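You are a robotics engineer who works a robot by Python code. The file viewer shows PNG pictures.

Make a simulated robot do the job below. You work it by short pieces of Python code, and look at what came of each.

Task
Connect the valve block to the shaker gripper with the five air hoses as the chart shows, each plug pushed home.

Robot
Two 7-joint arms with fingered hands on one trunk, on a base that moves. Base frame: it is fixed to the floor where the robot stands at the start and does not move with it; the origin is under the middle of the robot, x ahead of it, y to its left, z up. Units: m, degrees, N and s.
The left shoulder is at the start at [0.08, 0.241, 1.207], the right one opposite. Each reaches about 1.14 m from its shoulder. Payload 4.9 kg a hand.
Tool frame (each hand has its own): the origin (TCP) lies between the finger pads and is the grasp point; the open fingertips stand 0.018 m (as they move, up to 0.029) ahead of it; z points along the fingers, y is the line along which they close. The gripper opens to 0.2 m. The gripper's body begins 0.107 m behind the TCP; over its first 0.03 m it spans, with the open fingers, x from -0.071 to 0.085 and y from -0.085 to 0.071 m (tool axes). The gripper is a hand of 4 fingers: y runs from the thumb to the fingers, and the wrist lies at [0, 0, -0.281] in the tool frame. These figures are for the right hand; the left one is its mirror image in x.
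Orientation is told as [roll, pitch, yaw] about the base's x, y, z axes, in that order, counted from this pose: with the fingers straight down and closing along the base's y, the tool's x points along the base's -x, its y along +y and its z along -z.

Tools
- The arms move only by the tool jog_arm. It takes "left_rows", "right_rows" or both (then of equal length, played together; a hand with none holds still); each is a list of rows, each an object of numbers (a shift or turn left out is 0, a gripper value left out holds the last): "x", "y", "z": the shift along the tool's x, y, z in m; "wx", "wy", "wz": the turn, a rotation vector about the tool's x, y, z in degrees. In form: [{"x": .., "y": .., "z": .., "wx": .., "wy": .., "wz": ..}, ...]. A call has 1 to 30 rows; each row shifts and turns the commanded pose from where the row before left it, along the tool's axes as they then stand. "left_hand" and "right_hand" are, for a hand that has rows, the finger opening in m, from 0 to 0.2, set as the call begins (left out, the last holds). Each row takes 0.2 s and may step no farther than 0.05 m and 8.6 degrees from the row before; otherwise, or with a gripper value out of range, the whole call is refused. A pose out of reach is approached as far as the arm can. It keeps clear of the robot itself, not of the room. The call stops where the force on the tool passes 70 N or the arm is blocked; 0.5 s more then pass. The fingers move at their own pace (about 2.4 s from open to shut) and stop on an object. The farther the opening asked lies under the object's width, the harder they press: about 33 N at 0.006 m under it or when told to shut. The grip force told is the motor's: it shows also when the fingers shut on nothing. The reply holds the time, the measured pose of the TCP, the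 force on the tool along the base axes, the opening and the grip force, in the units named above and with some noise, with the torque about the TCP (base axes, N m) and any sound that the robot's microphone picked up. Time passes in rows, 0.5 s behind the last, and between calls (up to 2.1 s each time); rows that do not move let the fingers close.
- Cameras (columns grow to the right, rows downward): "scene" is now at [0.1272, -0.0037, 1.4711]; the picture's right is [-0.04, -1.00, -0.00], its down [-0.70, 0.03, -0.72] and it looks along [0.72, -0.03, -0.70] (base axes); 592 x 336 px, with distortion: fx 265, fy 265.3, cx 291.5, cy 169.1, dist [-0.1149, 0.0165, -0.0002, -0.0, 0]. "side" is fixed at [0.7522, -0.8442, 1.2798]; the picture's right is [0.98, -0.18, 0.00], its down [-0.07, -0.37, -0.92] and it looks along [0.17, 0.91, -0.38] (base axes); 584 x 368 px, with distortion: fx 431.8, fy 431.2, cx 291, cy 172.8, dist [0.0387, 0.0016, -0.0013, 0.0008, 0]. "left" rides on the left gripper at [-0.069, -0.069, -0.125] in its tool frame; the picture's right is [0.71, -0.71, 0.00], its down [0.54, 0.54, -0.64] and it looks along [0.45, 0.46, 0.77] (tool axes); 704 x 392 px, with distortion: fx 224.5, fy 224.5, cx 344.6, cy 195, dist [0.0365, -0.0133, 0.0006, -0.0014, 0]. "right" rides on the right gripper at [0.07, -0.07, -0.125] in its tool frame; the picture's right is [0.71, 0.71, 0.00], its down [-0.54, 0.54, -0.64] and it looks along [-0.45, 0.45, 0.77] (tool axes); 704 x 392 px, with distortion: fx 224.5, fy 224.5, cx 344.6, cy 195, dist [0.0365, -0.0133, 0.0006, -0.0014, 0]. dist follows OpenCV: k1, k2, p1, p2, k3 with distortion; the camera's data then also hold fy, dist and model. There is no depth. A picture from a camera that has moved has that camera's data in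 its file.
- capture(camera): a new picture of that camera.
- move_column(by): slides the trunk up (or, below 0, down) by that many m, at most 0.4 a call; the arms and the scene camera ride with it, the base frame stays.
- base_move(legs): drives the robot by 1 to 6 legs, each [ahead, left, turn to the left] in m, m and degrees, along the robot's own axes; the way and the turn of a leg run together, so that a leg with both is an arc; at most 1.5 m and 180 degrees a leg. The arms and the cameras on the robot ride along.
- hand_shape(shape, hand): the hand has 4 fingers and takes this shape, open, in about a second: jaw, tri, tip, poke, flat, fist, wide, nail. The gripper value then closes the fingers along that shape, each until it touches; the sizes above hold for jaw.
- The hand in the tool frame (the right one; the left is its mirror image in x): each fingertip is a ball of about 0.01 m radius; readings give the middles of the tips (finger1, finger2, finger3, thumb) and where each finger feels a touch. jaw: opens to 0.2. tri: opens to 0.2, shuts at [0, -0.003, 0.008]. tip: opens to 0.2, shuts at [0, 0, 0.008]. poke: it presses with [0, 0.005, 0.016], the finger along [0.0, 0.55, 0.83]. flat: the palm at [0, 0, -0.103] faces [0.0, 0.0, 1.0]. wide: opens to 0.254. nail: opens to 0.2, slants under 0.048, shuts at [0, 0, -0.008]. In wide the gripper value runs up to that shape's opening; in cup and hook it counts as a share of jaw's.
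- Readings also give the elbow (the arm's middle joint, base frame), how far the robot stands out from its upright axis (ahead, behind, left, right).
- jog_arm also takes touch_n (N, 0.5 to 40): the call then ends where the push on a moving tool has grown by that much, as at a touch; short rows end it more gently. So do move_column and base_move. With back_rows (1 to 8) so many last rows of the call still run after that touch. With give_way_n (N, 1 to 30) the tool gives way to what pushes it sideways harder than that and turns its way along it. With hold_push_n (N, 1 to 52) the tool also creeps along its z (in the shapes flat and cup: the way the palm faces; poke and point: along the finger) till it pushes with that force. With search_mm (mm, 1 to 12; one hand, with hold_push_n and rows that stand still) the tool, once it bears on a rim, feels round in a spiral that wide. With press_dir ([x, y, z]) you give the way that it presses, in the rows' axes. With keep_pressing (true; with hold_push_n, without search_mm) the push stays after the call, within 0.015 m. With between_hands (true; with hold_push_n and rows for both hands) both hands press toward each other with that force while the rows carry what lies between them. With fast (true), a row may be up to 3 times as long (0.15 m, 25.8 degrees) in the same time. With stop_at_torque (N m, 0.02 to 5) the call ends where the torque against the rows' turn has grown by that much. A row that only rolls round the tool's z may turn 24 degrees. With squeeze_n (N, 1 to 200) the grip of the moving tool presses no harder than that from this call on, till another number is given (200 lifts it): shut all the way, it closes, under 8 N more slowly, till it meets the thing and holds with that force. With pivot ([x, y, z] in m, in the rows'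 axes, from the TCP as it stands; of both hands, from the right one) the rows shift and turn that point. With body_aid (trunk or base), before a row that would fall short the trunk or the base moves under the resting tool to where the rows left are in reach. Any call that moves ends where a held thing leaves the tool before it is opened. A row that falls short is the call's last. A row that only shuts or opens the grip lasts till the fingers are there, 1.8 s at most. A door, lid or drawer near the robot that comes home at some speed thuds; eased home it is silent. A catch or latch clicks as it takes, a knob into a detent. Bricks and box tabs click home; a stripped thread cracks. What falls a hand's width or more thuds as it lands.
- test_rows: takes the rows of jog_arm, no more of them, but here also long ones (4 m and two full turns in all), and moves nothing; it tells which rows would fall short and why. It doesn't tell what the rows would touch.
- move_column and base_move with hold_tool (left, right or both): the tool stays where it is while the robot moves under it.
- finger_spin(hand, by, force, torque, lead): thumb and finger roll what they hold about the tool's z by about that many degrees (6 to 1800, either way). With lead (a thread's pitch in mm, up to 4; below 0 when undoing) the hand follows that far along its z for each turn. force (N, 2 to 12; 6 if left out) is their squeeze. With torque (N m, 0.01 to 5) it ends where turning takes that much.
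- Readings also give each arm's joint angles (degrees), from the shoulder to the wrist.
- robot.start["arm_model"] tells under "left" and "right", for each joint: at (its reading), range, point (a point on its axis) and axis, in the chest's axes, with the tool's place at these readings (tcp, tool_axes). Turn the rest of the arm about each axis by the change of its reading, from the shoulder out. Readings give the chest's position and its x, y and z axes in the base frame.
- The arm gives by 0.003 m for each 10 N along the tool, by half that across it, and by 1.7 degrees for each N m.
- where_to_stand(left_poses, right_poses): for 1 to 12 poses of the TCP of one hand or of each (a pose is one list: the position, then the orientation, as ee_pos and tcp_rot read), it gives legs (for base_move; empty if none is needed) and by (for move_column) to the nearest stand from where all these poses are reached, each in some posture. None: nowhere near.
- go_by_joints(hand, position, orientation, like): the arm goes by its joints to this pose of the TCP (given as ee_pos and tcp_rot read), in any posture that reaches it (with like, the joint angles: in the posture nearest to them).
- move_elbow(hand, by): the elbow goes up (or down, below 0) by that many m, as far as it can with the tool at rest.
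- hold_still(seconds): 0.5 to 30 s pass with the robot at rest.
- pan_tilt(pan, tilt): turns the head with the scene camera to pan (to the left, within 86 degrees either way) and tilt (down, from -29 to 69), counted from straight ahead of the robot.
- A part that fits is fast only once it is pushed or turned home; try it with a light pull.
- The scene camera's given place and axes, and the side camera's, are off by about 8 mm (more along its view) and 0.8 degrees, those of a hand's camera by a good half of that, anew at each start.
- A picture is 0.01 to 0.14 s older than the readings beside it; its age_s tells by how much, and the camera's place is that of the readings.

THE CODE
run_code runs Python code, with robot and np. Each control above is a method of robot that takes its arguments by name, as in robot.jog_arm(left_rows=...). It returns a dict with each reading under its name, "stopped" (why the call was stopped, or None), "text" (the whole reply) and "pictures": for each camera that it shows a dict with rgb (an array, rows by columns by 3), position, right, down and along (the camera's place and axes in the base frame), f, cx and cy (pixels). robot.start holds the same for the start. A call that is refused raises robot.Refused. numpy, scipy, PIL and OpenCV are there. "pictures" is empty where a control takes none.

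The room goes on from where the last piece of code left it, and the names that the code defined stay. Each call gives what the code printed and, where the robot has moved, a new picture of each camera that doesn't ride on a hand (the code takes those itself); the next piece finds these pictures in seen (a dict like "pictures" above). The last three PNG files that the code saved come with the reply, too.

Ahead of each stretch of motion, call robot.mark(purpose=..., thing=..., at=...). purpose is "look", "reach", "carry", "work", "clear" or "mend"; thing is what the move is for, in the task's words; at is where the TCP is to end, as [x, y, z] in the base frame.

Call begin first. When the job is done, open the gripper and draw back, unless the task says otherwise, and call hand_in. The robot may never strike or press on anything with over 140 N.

Request:
begin()

```text
The code runs in /workdir/runs/start0.
time_s: 0.0
left_ee_pos: [0.7653, 0.3353, 1.1766]
left_tcp_rot: [0.0, 0.1, 0.0]
left_force: [0.2, 0.0, 0.0]
left_moment: [0.01, -0.01, 0.02]
left_opening: 0.1999
left_gripper_force: 0.1
left_shape: jaw
left_fingertips: [[-0.1101, 0.0001, 0.0074], [-0.0005, 0.1102, 0.0073], [0.1102, -0.0002, 0.0078], [0.0007, -0.1093, 0.0078]]
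left_joint angles: [45.8, 106.6, -77.9, 75.4, -76.5, 105.3, -56.8]
left_elbow: [0.408, 0.5187, 1.3431]
right_ee_pos: [0.6649, -0.377, 1.1523]
right_tcp_rot: [0.0, 0.0, 0.0]
right_force: [0.1, -1.0, 0.2]
right_moment: [-0.04, -0.02, -0.01]
right_opening: 0.1998
right_gripper_force: 0.1
right_shape: jaw
right_fingertips: [[0.1092, 0.0004, 0.0078], [-0.0005, 0.1091, 0.0077], [-0.109, 0.0006, 0.0076], [-0.0003, -0.1102, 0.008]]
right_joint angles: [56.7, 93.7, -63.9, 96.1, 96.9, -115.3, -48.2]
right_elbow: [0.356, -0.5914, 1.2539]
trunk travel left (down, up): [-0.225, 0.615]
robot x, y, heading: [-0.0009, 0.0024, 0.1]
stands out: [0.886, 0.3, 0.597, 0.679]
chest position: [0.0065, -0.0002, 1.2076]
chest axes: [[1.0, 0.0, -0.0051], [0.0, 1.0, 0.0003], [0.0051, -0.0003, 1.0]]
head pan, tilt: [-2.1, 43.8]
at 0 s; pictures: scene, side
```

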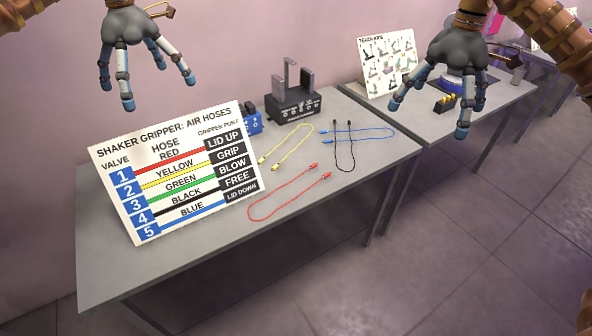

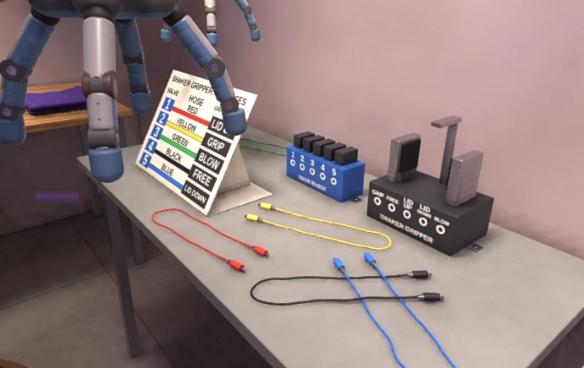

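```python
import numpy as np, cv2, os
from PIL import Image
print(os.getcwd())
print(robot.start.keys())
for k,v in robot.start.items():
    if k not in ('pictures','text'): print(k,v)
for n,p in robot.start['pictures'].items():
    print(n,{k:(v if k!='rgb' else v.shape) for k,v in p.items()})
def save(p,name,s=3,box=None):
    im=p['rgb'] if isinstance(p,dict) else p
    if box: im=im[box[1]:box[3],box[0]:box[2]]
    im=cv2.resize(im,None,fx=s,fy=s,interpolation=cv2.INTER_CUBIC)
    Image.fromarray(im).save(name)
P0=robot.start['pictures']
save(P0['scene'],'a.png',3)
save(P0['side'],'b.png',3)
print([m for m in dir(robot) if not m.startswith('_')])
```

```text
/workdir/runs/start0
dict_keys(['stopped', 'text', 'time_s', 'left_ee_pos', 'left_tcp_rot', 'left_force', 'left_moment', 'left_opening', 'left_gripper_force', 'left_shape', 'left_fingertips', 'left_joint angles', 'left_elbow', 'right_ee_pos', 'right_tcp_rot', 'right_force', 'right_moment', 'right_opening', 'right_gripper_force', 'right_shape', 'right_fingertips', 'right_joint angles', 'right_elbow', 'trunk travel left (down, up)', 'robot x, y, heading', 'stands out', 'chest position', 'chest axes', 'head pan, tilt', 'pictures', 'arm_model'])
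stopped None
time_s 0.0
left_ee_pos [0.7653, 0.3353, 1.1766]
left_tcp_rot [0.0, 0.1, 0.0]
left_force [0.2, 0.0, 0.0]
left_moment [0.01, -0.01, 0.02]
left_opening 0.1999
left_gripper_force 0.1
left_shape jaw
left_fingertips [[-0.1101, 0.0001, 0.0074], [-0.0005, 0.1102, 0.0073], [0.1102, -0.0002, 0.0078], [0.0007, -0.1093, 0.0078]]
left_joint angles [45.8, 106.6, -77.9, 75.4, -76.5, 105.3, -56.8]
left_elbow [0.408, 0.5187, 1.3431]
right_ee_pos [0.6649, -0.377, 1.1523]
right_tcp_rot [0.0, 0.0, 0.0]
right_force [0.1, -1.0, 0.2]
right_moment [-0.04, -0.02, -0.01]
right_opening 0.1998
right_gripper_force 0.1
right_shape jaw
right_fingertips [[0.1092, 0.0004, 0.0078], [-0.0005, 0.1091, 0.0077], [-0.109, 0.0006, 0.0076], [-0.0003, -0.1102, 0.008]]
right_joint angles [56.7, 93.7, -63.9, 96.1, 96.9, -115.3, -48.2]
right_elbow [0.356, -0.5914, 1.2539]
trunk travel left (down, up) [-0.225, 0.615]
robot x, y, heading [-0.0009, 0.0024, 0.1]
stands out [0.886, 0.3, 0.597, 0.679]
chest position [0.0065, -0.0002, 1.2076]
chest axes [[1.0, 0.0, -0.0051], [0.0, 1.0, 0.0003], [0.0051, -0.0003, 1.0]]
head pan, tilt [-2.1, 43.8]
arm_model {'left': {'at': [45.82, 106.64, -77.89, 75.44, -76.54, 105.29, -56.75], 'range': [[-107.0, 107.0], [-66.0, 124.0], [-147.0, 147.0], [2.0, 147.0], [-164.0, 164.0], [-115.0, 115.0], [-172.0, 172.0]], 'point': [[0.0733, 0.2413, 0.1108], [0.0739, 0.2413, 0.0005], [0.1633, 0.3335, 0.0393], [0.3991, 0.5186, 0.1384], [0.5253, 0.4839, 0.1837], [0.7511, 0.3355, 0.2597], [0.7517, 0.3355, 0.1897]], 'axis': [[-0.0051, 0.0003, 1.0], [0.7171, -0.697, 0.0038], [-0.6663, -0.6872, -0.2896], [0.3503, 0.0543, -0.935], [-0.8046, 0.5285, -0.2707], [0.5479, 0.8366, 0.0049], [-0.0089, -0.0001, 1.0]], 'slides': [False, False, False, False, False, False, False], 'tcp': [0.7536, 0.3355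, -0.021], 'tool_axes': [[-1.0, -0.0005, -0.0089], [-0.0005, 1.0, 0.0001], [0.0089, 0.0001, -1.0]]}, 'right': {'at': [56.72, 93.72, -63.93, 96.11, 96.86, -115.26, -48.23], 'range': [[-107.0, 107.0], [-66.0, 124.0], [-147.0, 147.0], [2.0, 147.0], [-164.0, 164.0], [-115.0, 115.0], [-172.0, 172.0]], 'point': [[0.0733, -0.2405, 0.1109], [0.0739, -0.2406, 0.0006], [0.1473, -0.3525, 0.0097], [0.349, -0.5922, 0.0492], [0.4633, -0.5447, 0.1111], [0.6515, -0.3755, 0.2325], [0.6522, -0.3756, 0.1625]], 'axis': [[0.0051, -0.0003, -1.0], [-0.836, -0.5487, -0.0041], [0.5472, -0.8342, 0.0678], [-0.4039, -0.1922, 0.8944], [0.6706, 0.6027, 0.4324], [0.666, -0.746, 0.0069], [0.0093, -0.001, -1.0]], 'slides': [False, False, False, False, False, False, False], 'tcp': [0.6542, -0.3758, -0.0482], 'tool_axes': [[-1.0, 0.0002, -0.0093], [0.0002, 1.0, -0.001], [0.0093, -0.001, -1.0]]}}
scene {'position': array([ 0.1272, -0.0037,  1.4711]), 'right': array([-3.640e-02, -9.993e-01, -1.000e-04]), 'down': array([-0.6955,  0.0254, -0.7181]), 'along': array([ 0.7176, -0.0261, -0.696 ]), 'f': 265.0, 'cx': 291.5, 'cy': 169.1, 'fy': 265.3, 'dist': array([-0.1149,  0.0165, -0.0002, -0.    ,  0.    ]), 'model': 'radial', 'age_s': 0.026, 'rgb': (336, 592, 3)}
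right {'position': array([ 0.5968, -0.448 ,  1.2766]), 'right': array([-0.708 ,  0.7062,  0.0015]), 'down': array([0.542 , 0.5422, 0.642 ]), 'along': array([ 0.4525,  0.4554, -0.7667]), 'f': 224.5, 'cx': 344.6, 'cy': 195.0, 'fy': 224.5, 'dist': array([ 0.0365, -0.0133,  0.0006, -0.0014,  0.    ]), 'model': 'radial', 'age_s': 0.019, 'rgb': (392, 704, 3)}
left {'position': array([0.8338, 0.2659, 1.305 ]), 'right': array([-0.707 , -0.7072, -0.0009]), 'down': array([-0.5414,  0.5405,  0.644 ]), 'along': array([-0.4549,  0.4558, -0.765 ]), 'f': 224.5, 'cx': 344.6, 'cy': 195.0, 'fy': 224.5, 'dist': array([ 0.0365, -0.0133,  0.0006, -0.0014,  0.    ]), 'model': 'radial', 'age_s': 0.042, 'rgb': (392, 704, 3)}
side {'position': array([ 0.7522, -0.8442,  1.2798]), 'right': array([ 0.9831, -0.183 ,  0.    ]), 'down': array([-0.0696, -0.3739, -0.9249]), 'along': array([ 0.1692,  0.9093, -0.3803]), 'f': 431.8, 'cx': 291.0, 'cy': 172.8, 'fy': 431.2, 'dist': array([ 0.0387,  0.0016, -0.0013,  0.0008,  0.    ]), 'model': 'radial', 'age_s': 0.024, 'rgb': (368, 584, 3)}
['Refused', 'start']
at 0 s; pictures: a.png, b.png
```

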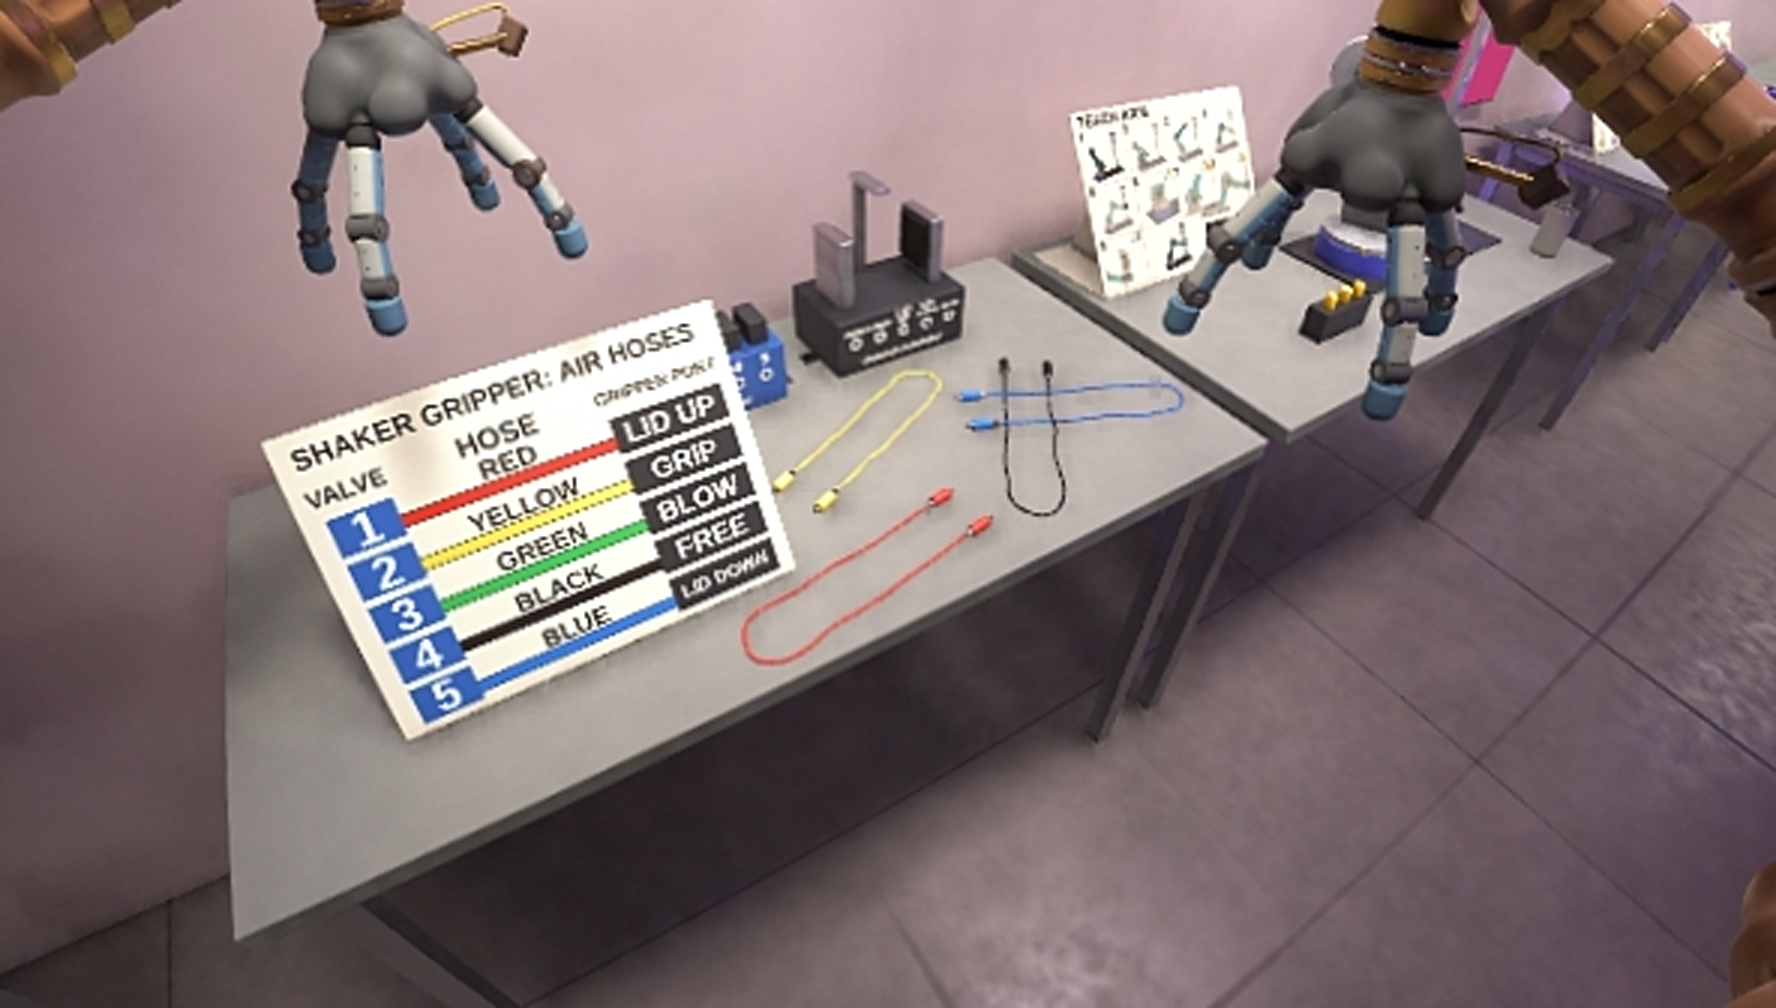

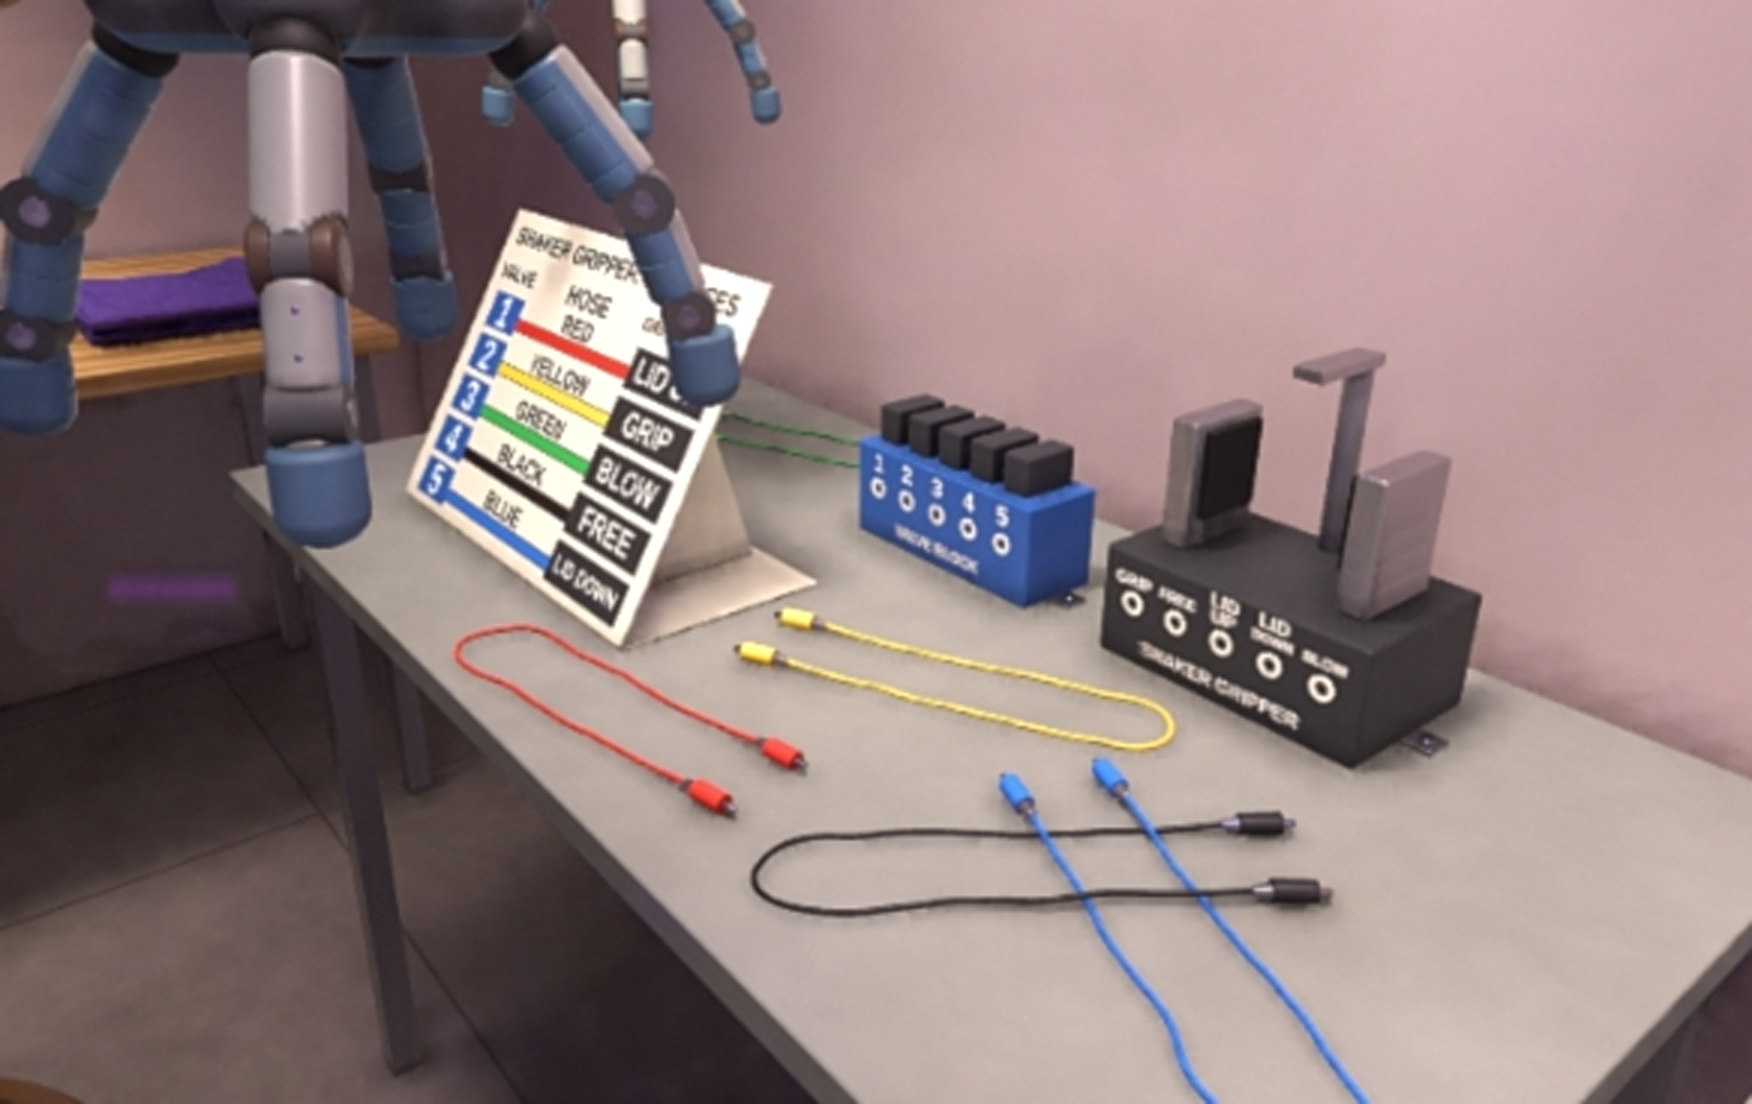

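```python
save(P0['left'],'a.png',2.5)
save(P0['right'],'b.png',2.5)
```

```text
at 0 s; pictures: a.png, b.png
```

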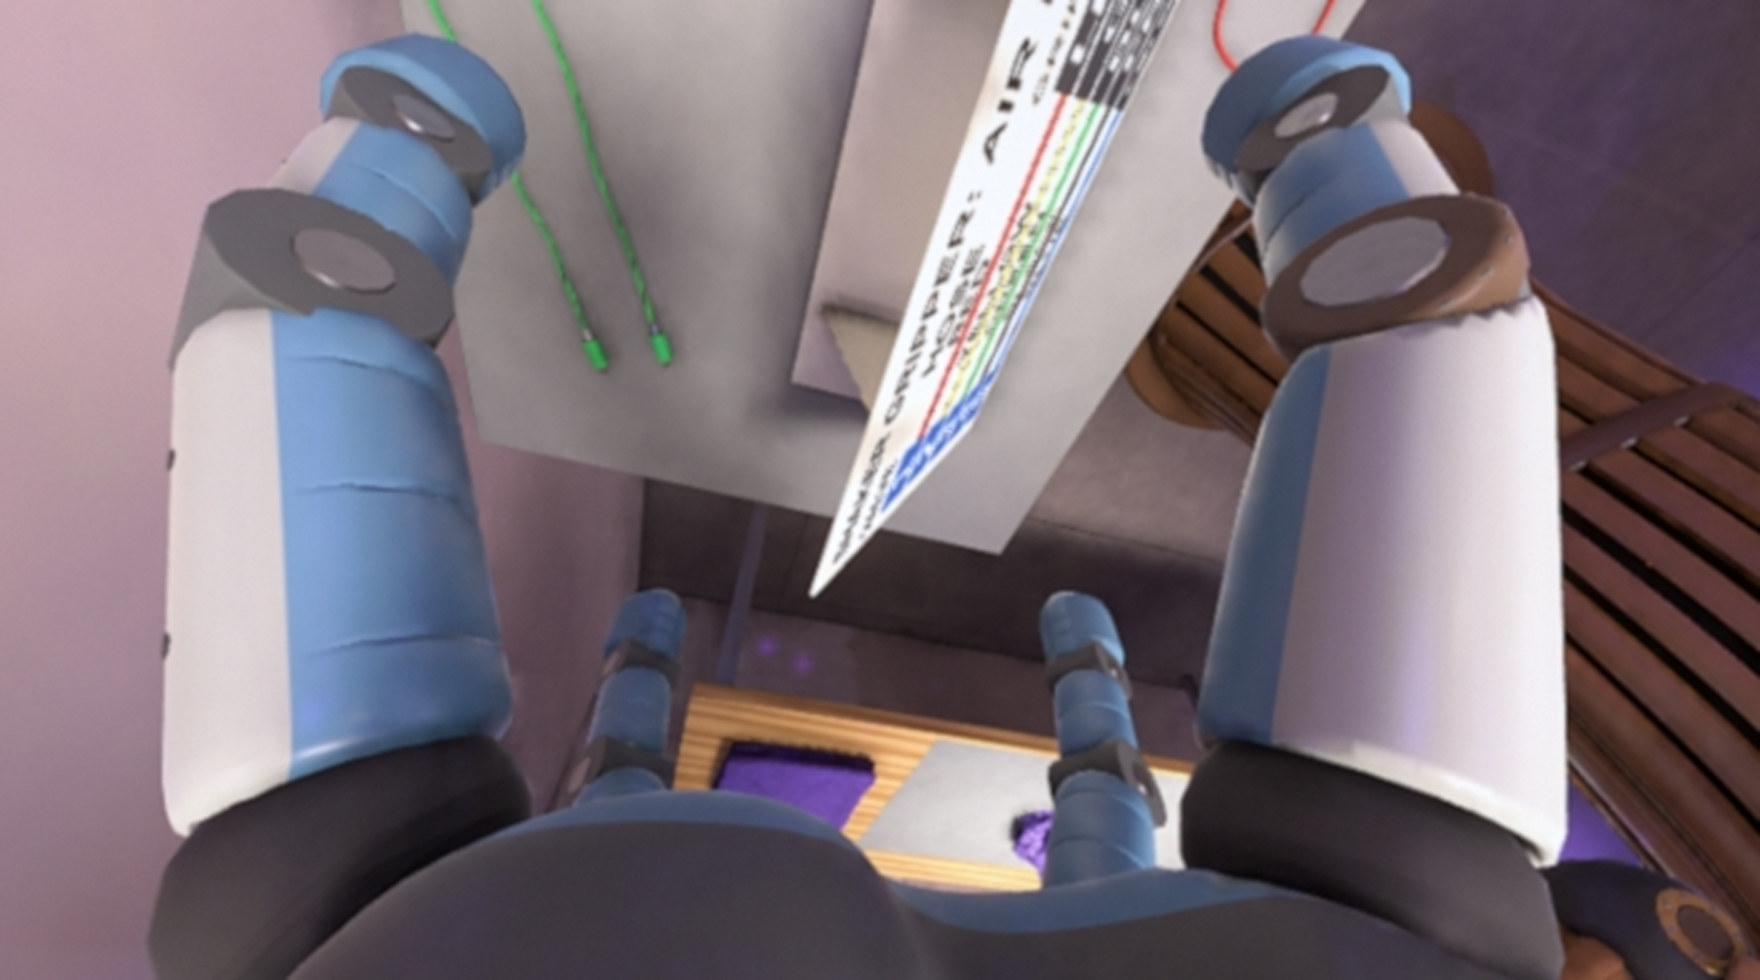

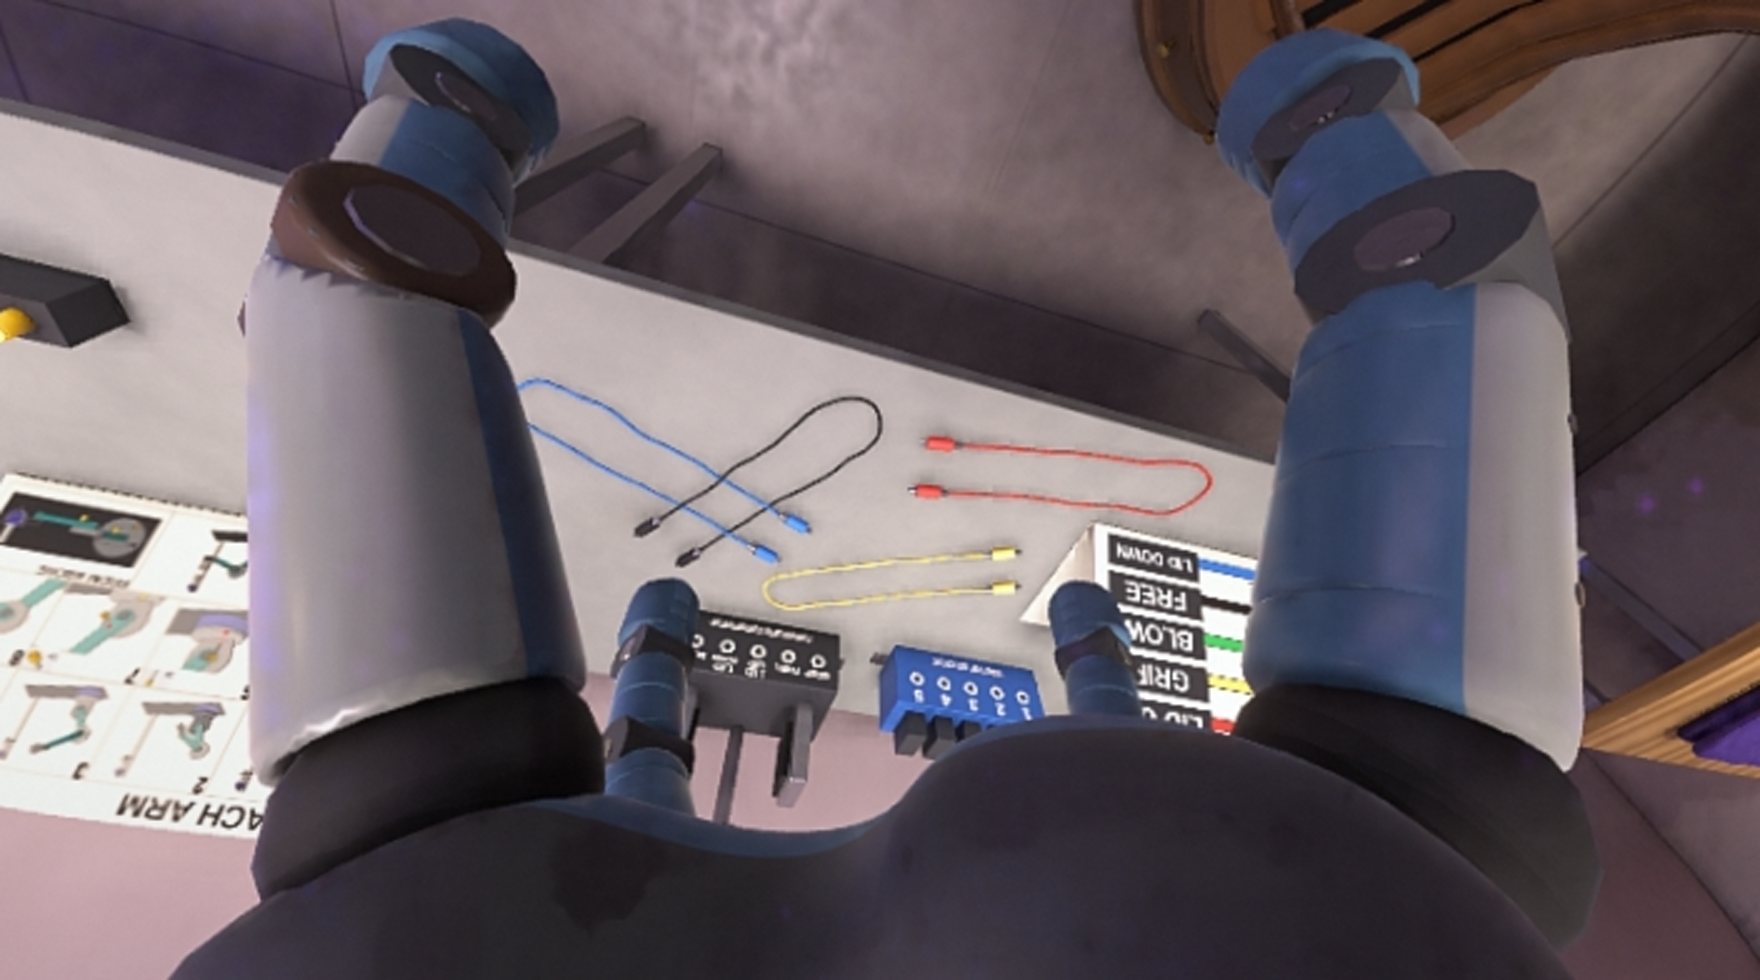

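```python
def cap(cam,n=1):
    ims=[]
    for i in range(n):
        r=robot.capture(camera=cam)
        p=r['pictures'][cam]
        ims.append(p['rgb'].astype(np.float32))
    p=dict(p); p['rgb']=np.clip(np.mean(ims,0)+0.5,0,255).astype(np.uint8)
    return p
r=robot.capture(camera='side'); print(r.keys(), r['text'])
A0={c:cap(c,6) for c in ['scene','side','left','right']}
def zoom(p,box,s,name,grid=10,pts=None):
    im=p['rgb'] if isinstance(p,dict) else p
    x0,y0,x1,y1=box
    x0=max(0,x0);y0=max(0,y0);x1=min(im.shape[1],x1);y1=min(im.shape[0],y1)
    c=cv2.resize(im[y0:y1,x0:x1],None,fx=s,fy=s,interpolation=cv2.INTER_CUBIC).copy()
    if grid:
        for x in range((x0//grid+1)*grid,x1,grid):
            X=int((x-x0+0.5)*s); cv2.line(c,(X,0),(X,8),(255,255,0),1); cv2.putText(c,str(x),(X-12,20),0,0.4,(255,255,0),1)
        for y in range((y0//grid+1)*grid,y1,grid):
            Y=int((y-y0+0.5)*s); cv2.line(c,(0,Y),(8,Y),(255,255,0),1); cv2.putText(c,str(y),(10,Y+4),0,0.4,(255,255,0),1)
    if pts is not None:
        for q in pts:
            X=int(round((q[0]-x0+0.5)*s));Y=int(round((q[1]-y0+0.5)*s))
            cv2.drawMarker(c,(X,Y),(0,255,255),cv2.MARKER_CROSS,9,1)
    if name: Image.fromarray(c).save(name)
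    return c
zoom(A0['side'],(230,110,510,320),6,'a.png')
zoom(A0['scene'],(230,50,410,230),8,'b.png')
zoom(A0['right'],(200,140,500,330),6,'c.png')
```

```text
dict_keys(['stopped', 'text', 'taken', 'pictures']) taken
at 0 s; pictures: a.png, b.png, c.png
```

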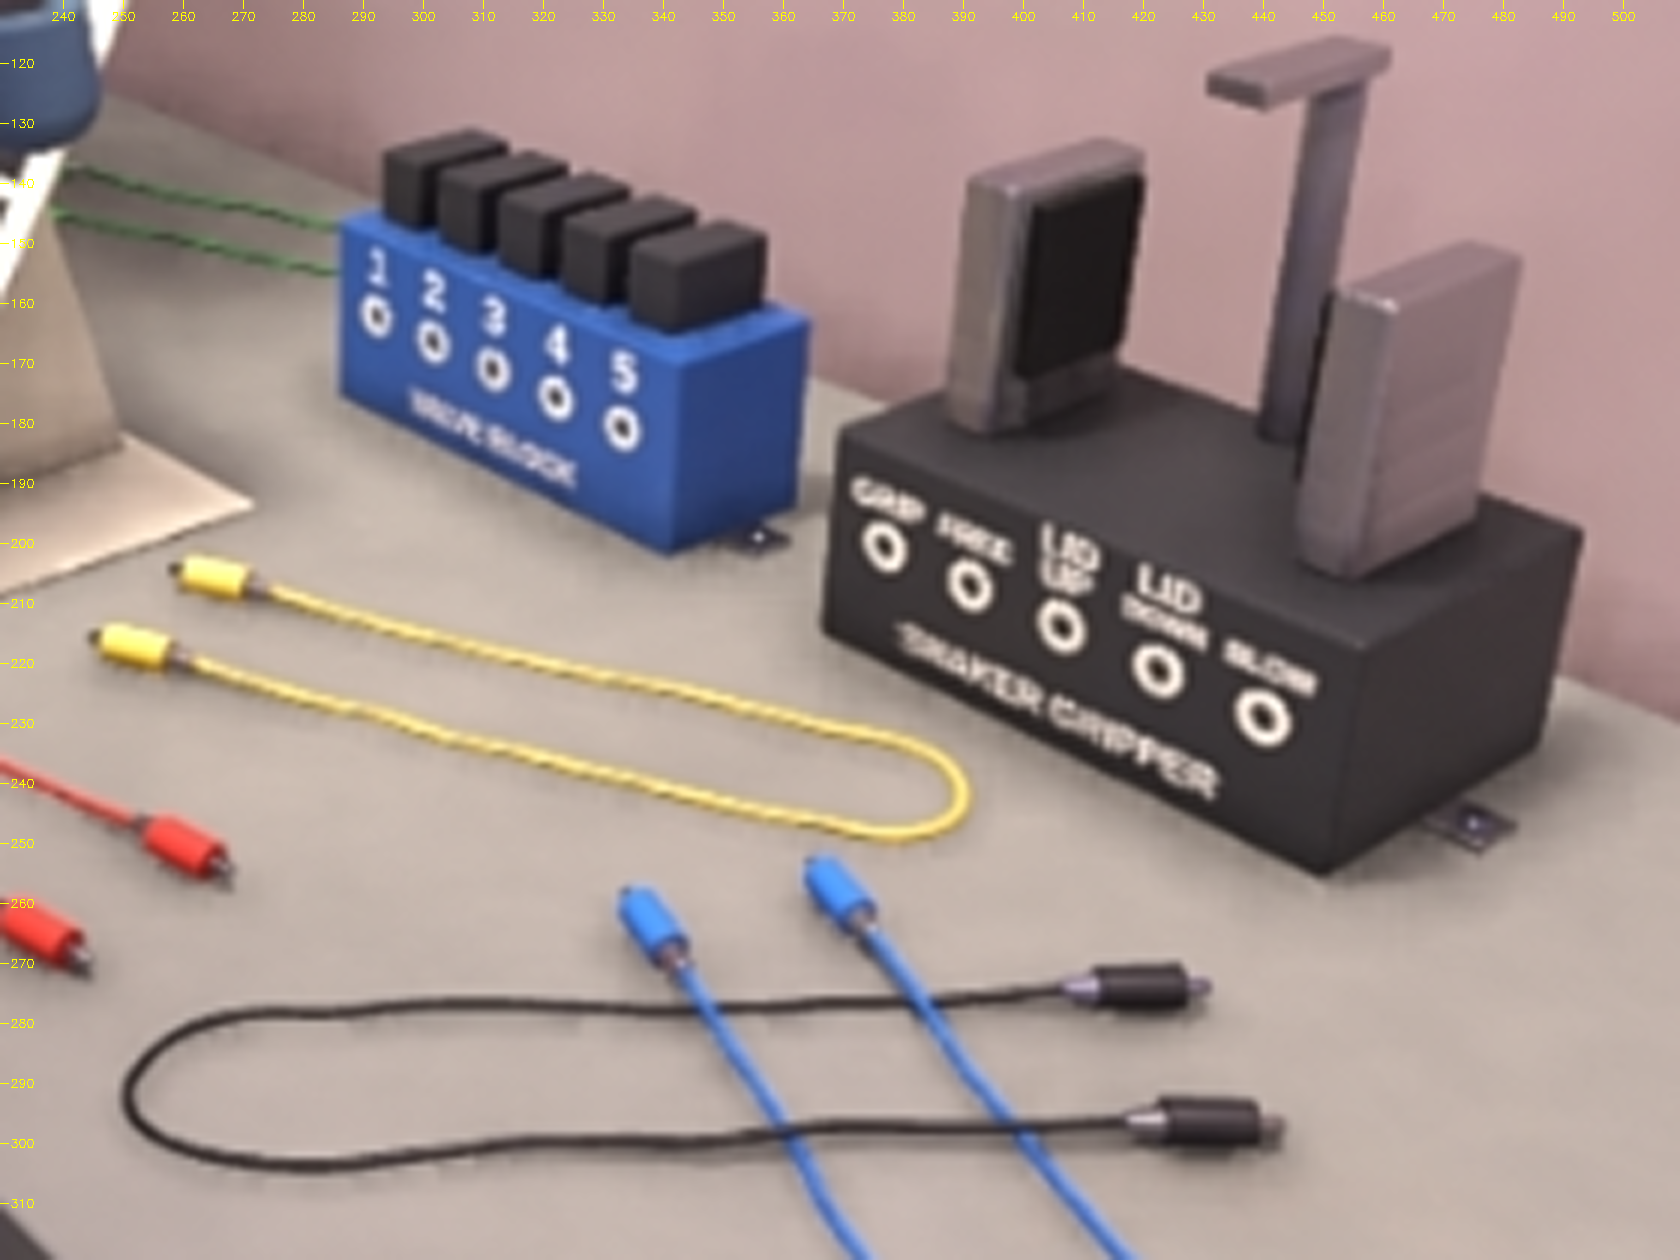

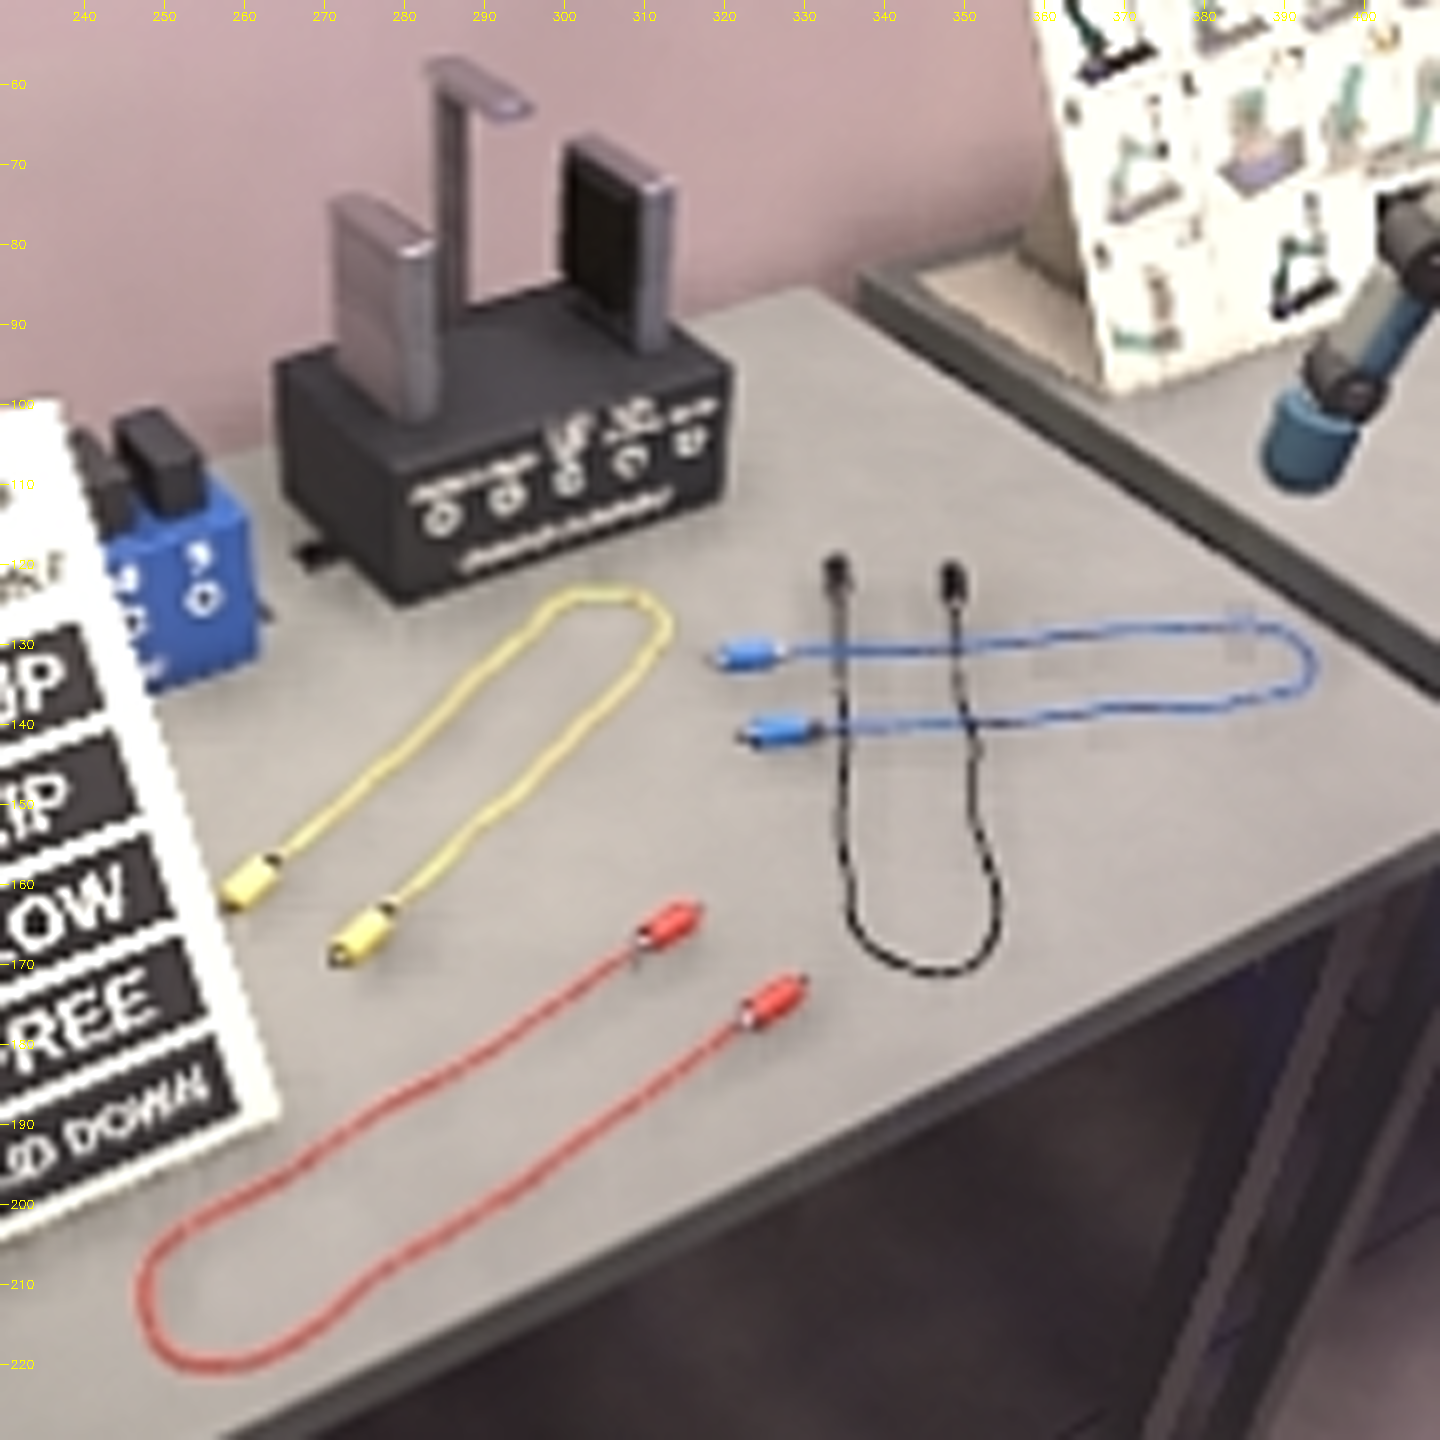

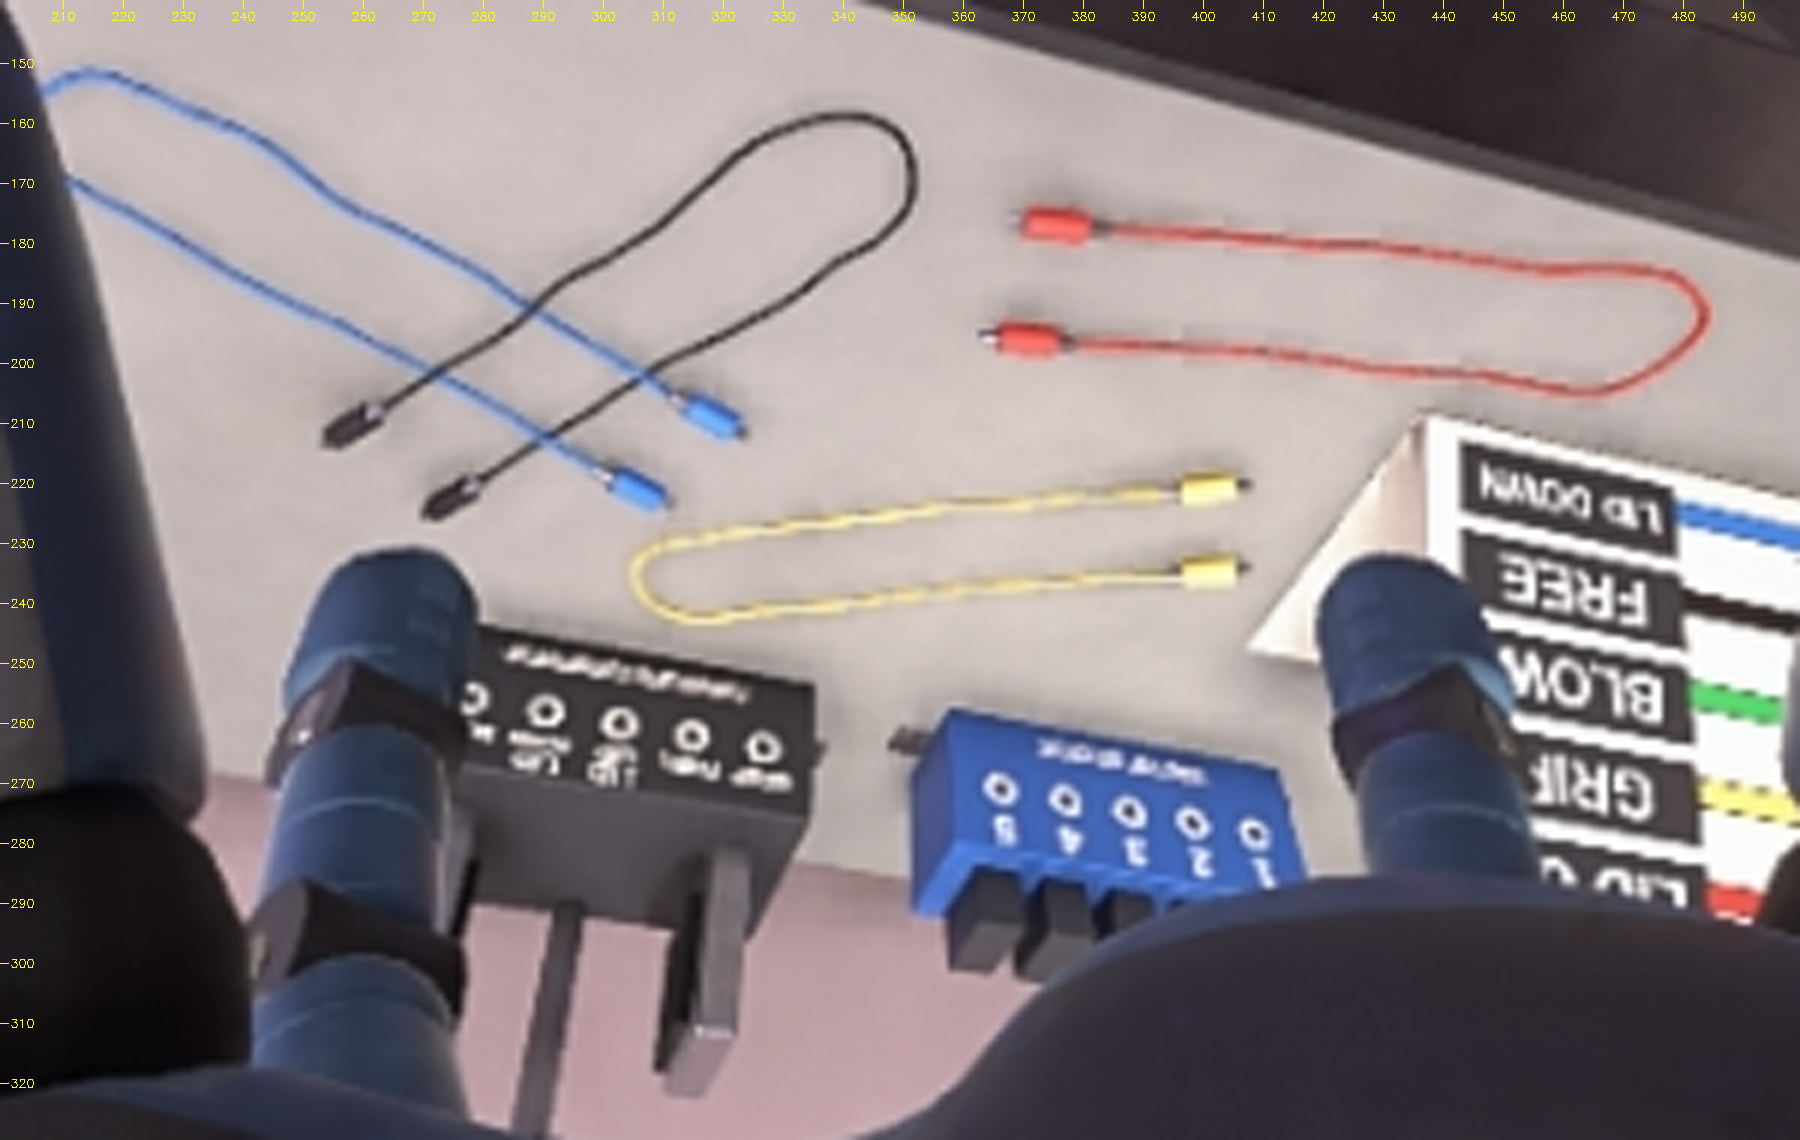

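```python
from scipy.optimize import least_squares
from scipy.spatial.transform import Rotation as Rot
np.set_printoptions(precision=4,suppress=True,linewidth=160)
def camR(p):
    R=np.array([p['right'],p['down'],p['along']],float).T
    u,s,vt=np.linalg.svd(R); return u@vt
def Kof(p): return np.array([[p['f'],0,p['cx']],[0,p.get('fy',p['f']),p['cy']],[0,0,1.]])
def corr(p,d):
    # d: 6-vector in camera frame (t, rotvec)
    q=dict(p); R=camR(p)
    q['position']=np.array(p['position'])+R@d[:3]
    R2=R@Rot.from_rotvec(d[3:6]).as_matrix()
    q['right'],q['down'],q['along']=R2.T
    return q
def proj(p,X):
    X=np.atleast_2d(X); R=camR(p); Y=(X-p['position'])@R
    x=Y[:,0]/Y[:,2];y=Y[:,1]/Y[:,2]; k1,k2,p1,p2,k3=p['dist']; r2=x*x+y*y
    f=1+k1*r2+k2*r2**2+k3*r2**3
    xd=x*f+2*p1*x*y+p2*(r2+2*x*x); yd=y*f+p1*(r2+2*y*y)+2*p2*x*y
    return np.stack([p['f']*xd+p['cx'],p.get('fy',p['f'])*yd+p['cy']],1)
def ray(p,uv):
    uv=np.array(uv,float).reshape(-1,1,2)
    n=cv2.undistortPointsIter(uv,Kof(p),np.array(p['dist'],float),None,None,(3,50,1e-9)).reshape(-1,2)
    d=np.c_[n,np.ones(len(n))]@camR(p).T
    d/=np.linalg.norm(d,axis=1)[:,None]
    return d[0] if len(d)==1 else d
def onz(p,uv,z):
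    d=np.atleast_2d(ray(p,uv)); t=(z-p['position'][2])/d[:,2]
    o=p['position']+d*t[:,None]
    return o[0] if len(o)==1 else o
def tri(obs):
    A=np.zeros((3,3));b=np.zeros(3)
    for p,uv in obs:
        d=ray(p,uv);M=np.eye(3)-np.outer(d,d);A+=M;b+=M@p['position']
    return np.linalg.solve(A,b)
def Z(x0,y0,s,d): return {k:np.array([x0+v[0]/s-0.5,y0+v[1]/s-0.5]) for k,v in d.items()}
O0={}
O0['side']=Z(230,110,6,dict(V1=(377,316),V2=(434,342),V3=(493,369),V4=(556,397),V5=(623,427),G1=(885,547),G2=(971,586),G3=(1062,627),G4=(1158,671),G5=(1263,718),
 yA=(214,577),yB=(134,648),rA=(185,846),rB=(42,931),bA=(652,922),bB=(838,889),kA=(1140,986),kB=(1208,1120),
 Gbl=(822,632),Gbr=(1322,876),Gtl=(838,430),Gtr=(1362,648),Gtrb=(1584,530),Vbr=(668,554),Vbl=(338,396),Vtr=(682,362),foot=(254,504)))
O0['scene']=Z(230,50,8,dict(V5=(203,597),G1=(442,516),G2=(507,496),G3=(569,478),G4=(631,460),G5=(690,441),
 yA=(250,885),yB=(362,935),rA=(670,926),rB=(774,1000),bB=(748,655),bA=(780,732),kA=(837,572),kB=(953,582),Gbl=(400,606),Gbr=(724,497),Gtl=(397,468),Gtr=(735,368),Vbr=(259,657)))
O0['right']=Z(200,140,6,dict(V5=(1001,788),V4=(1066,799),V3=(1129,811),V2=(1192,822),V1=(1254,833),G1=(764,747),G2=(692,735),G3=(620,722),G4=(546,710),
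 yA=(1208,572),yB=(1209,489),rA=(1029,340),rB=(1057,225),bA=(712,417),bB=(639,489),kA=(450,499),kB=(349,424),Gbl=(815,685),Gtl=(812,818),Vbr=(951,708),Vbl=(1280,770),Vtr=(952,846),foot=(1247,648)))
names=sorted(k for k in set().union(*[set(v) for v in O0.values()]) if sum(k in v for v in O0.values())>=2)
X0={k:tri([(A0[c],O0[c][k]) for c in O0 if k in O0[c]]) for k in names}
cams=list(O0)
sig={'side':(0.005,0.008),'scene':(0.005,0.008),'right':(0.003,0.005),'left':(0.003,0.005)}
def res(x):
    r=[]
    for i,c in enumerate(cams):
        d=x[6*i:6*i+6]; q=corr(A0[c],d)
        ks=[k for k in names if k in O0[c]]
        P=np.array([x[18+3*names.index(k):21+3*names.index(k)] for k in ks])
        r+=list(((proj(q,P)-np.array([O0[c][k] for k in ks]))/0.3).ravel())
        r+=list(d[:3]/sig[c][0])+list(d[3:]/sig[c][1])
    return np.array(r)
s=least_squares(res,np.r_[np.zeros(18),np.concatenate([X0[k] for k in names])])
print(s.cost,len(s.fun))
D={c:s.x[6*i:6*i+6] for i,c in enumerate(cams)}
X1={k:s.x[18+3*i:21+3*i] for i,k in enumerate(names)}
print(D)
for k in names: print(k,X0[k],X1[k])
```

```text
14.916510118367059 154
{'side': array([-0.0042,  0.0016, -0.003 , -0.0031,  0.004 , -0.004 ]), 'scene': array([-0.0013, -0.0002,  0.0017, -0.0041,  0.0035,  0.0066]), 'right': array([-0.0005,  0.0012,  0.0004, -0.0006,  0.0054, -0.0047])}
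G1 [ 1.108  -0.0135  0.8472] [ 1.1055 -0.0148  0.8454]
G2 [ 1.1273 -0.0495  0.847 ] [ 1.1248 -0.0508  0.8453]
G3 [ 1.1466 -0.0848  0.8462] [ 1.1442 -0.0859  0.8446]
G4 [ 1.165  -0.1208  0.8463] [ 1.1629 -0.1218  0.8447]
G5 [ 1.184  -0.1529  0.8477] [ 1.1826 -0.1571  0.8441]
Gbl [1.0948 0.0111 0.7994] [1.093  0.0101 0.7973]
Gbr [ 1.1984 -0.1775  0.8007] [ 1.1972 -0.1818  0.7967]
Gtl [1.0942 0.0105 0.8861] [1.092  0.0094 0.8843]
Gtr [ 1.1991 -0.1776  0.8855] [ 1.1975 -0.182   0.8823]
V1 [0.9539 0.2259 0.8611] [0.9599 0.2497 0.848 ]
V2 [0.9732 0.1924 0.8602] [0.9793 0.2142 0.8477]
V3 [0.9918 0.1579 0.8599] [0.9982 0.178  0.8479]
V4 [1.0112 0.1252 0.8586] [1.0177 0.1436 0.8472]
V5 [1.0406 0.1116 0.8471] [1.038  0.1099 0.846 ]
Vbl [0.9412 0.2541 0.8123] [0.9475 0.281  0.7963]
Vbr [1.0545 0.087  0.7984] [1.0525 0.0858 0.797 ]
Vtr [1.0463 0.0654 0.8961] [1.0527 0.0808 0.8866]
bA [ 0.9673 -0.1805  0.8074] [ 0.9666 -0.1805  0.8045]
bB [ 1.0322 -0.1728  0.8071] [ 1.0314 -0.1729  0.8043]
foot [0.8843 0.1364 0.8152] [0.8884 0.1564 0.8013]
kA [ 1.108  -0.2337  0.8048] [ 1.1067 -0.2343  0.8015]
kB [ 1.097  -0.2976  0.8053] [ 1.0957 -0.2983  0.8024]
rA [ 0.8272 -0.1105  0.8077] [ 0.8261 -0.1103  0.8045]
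rB [ 0.7769 -0.1518  0.8086] [ 0.7758 -0.1514  0.8049]
yA [0.8635 0.0823 0.8076] [0.8617 0.0815 0.8057]
yB [0.8258 0.0295 0.8079] [0.8241 0.029  0.8054]
at 0 s; pictures: none, as the robot has not moved
```

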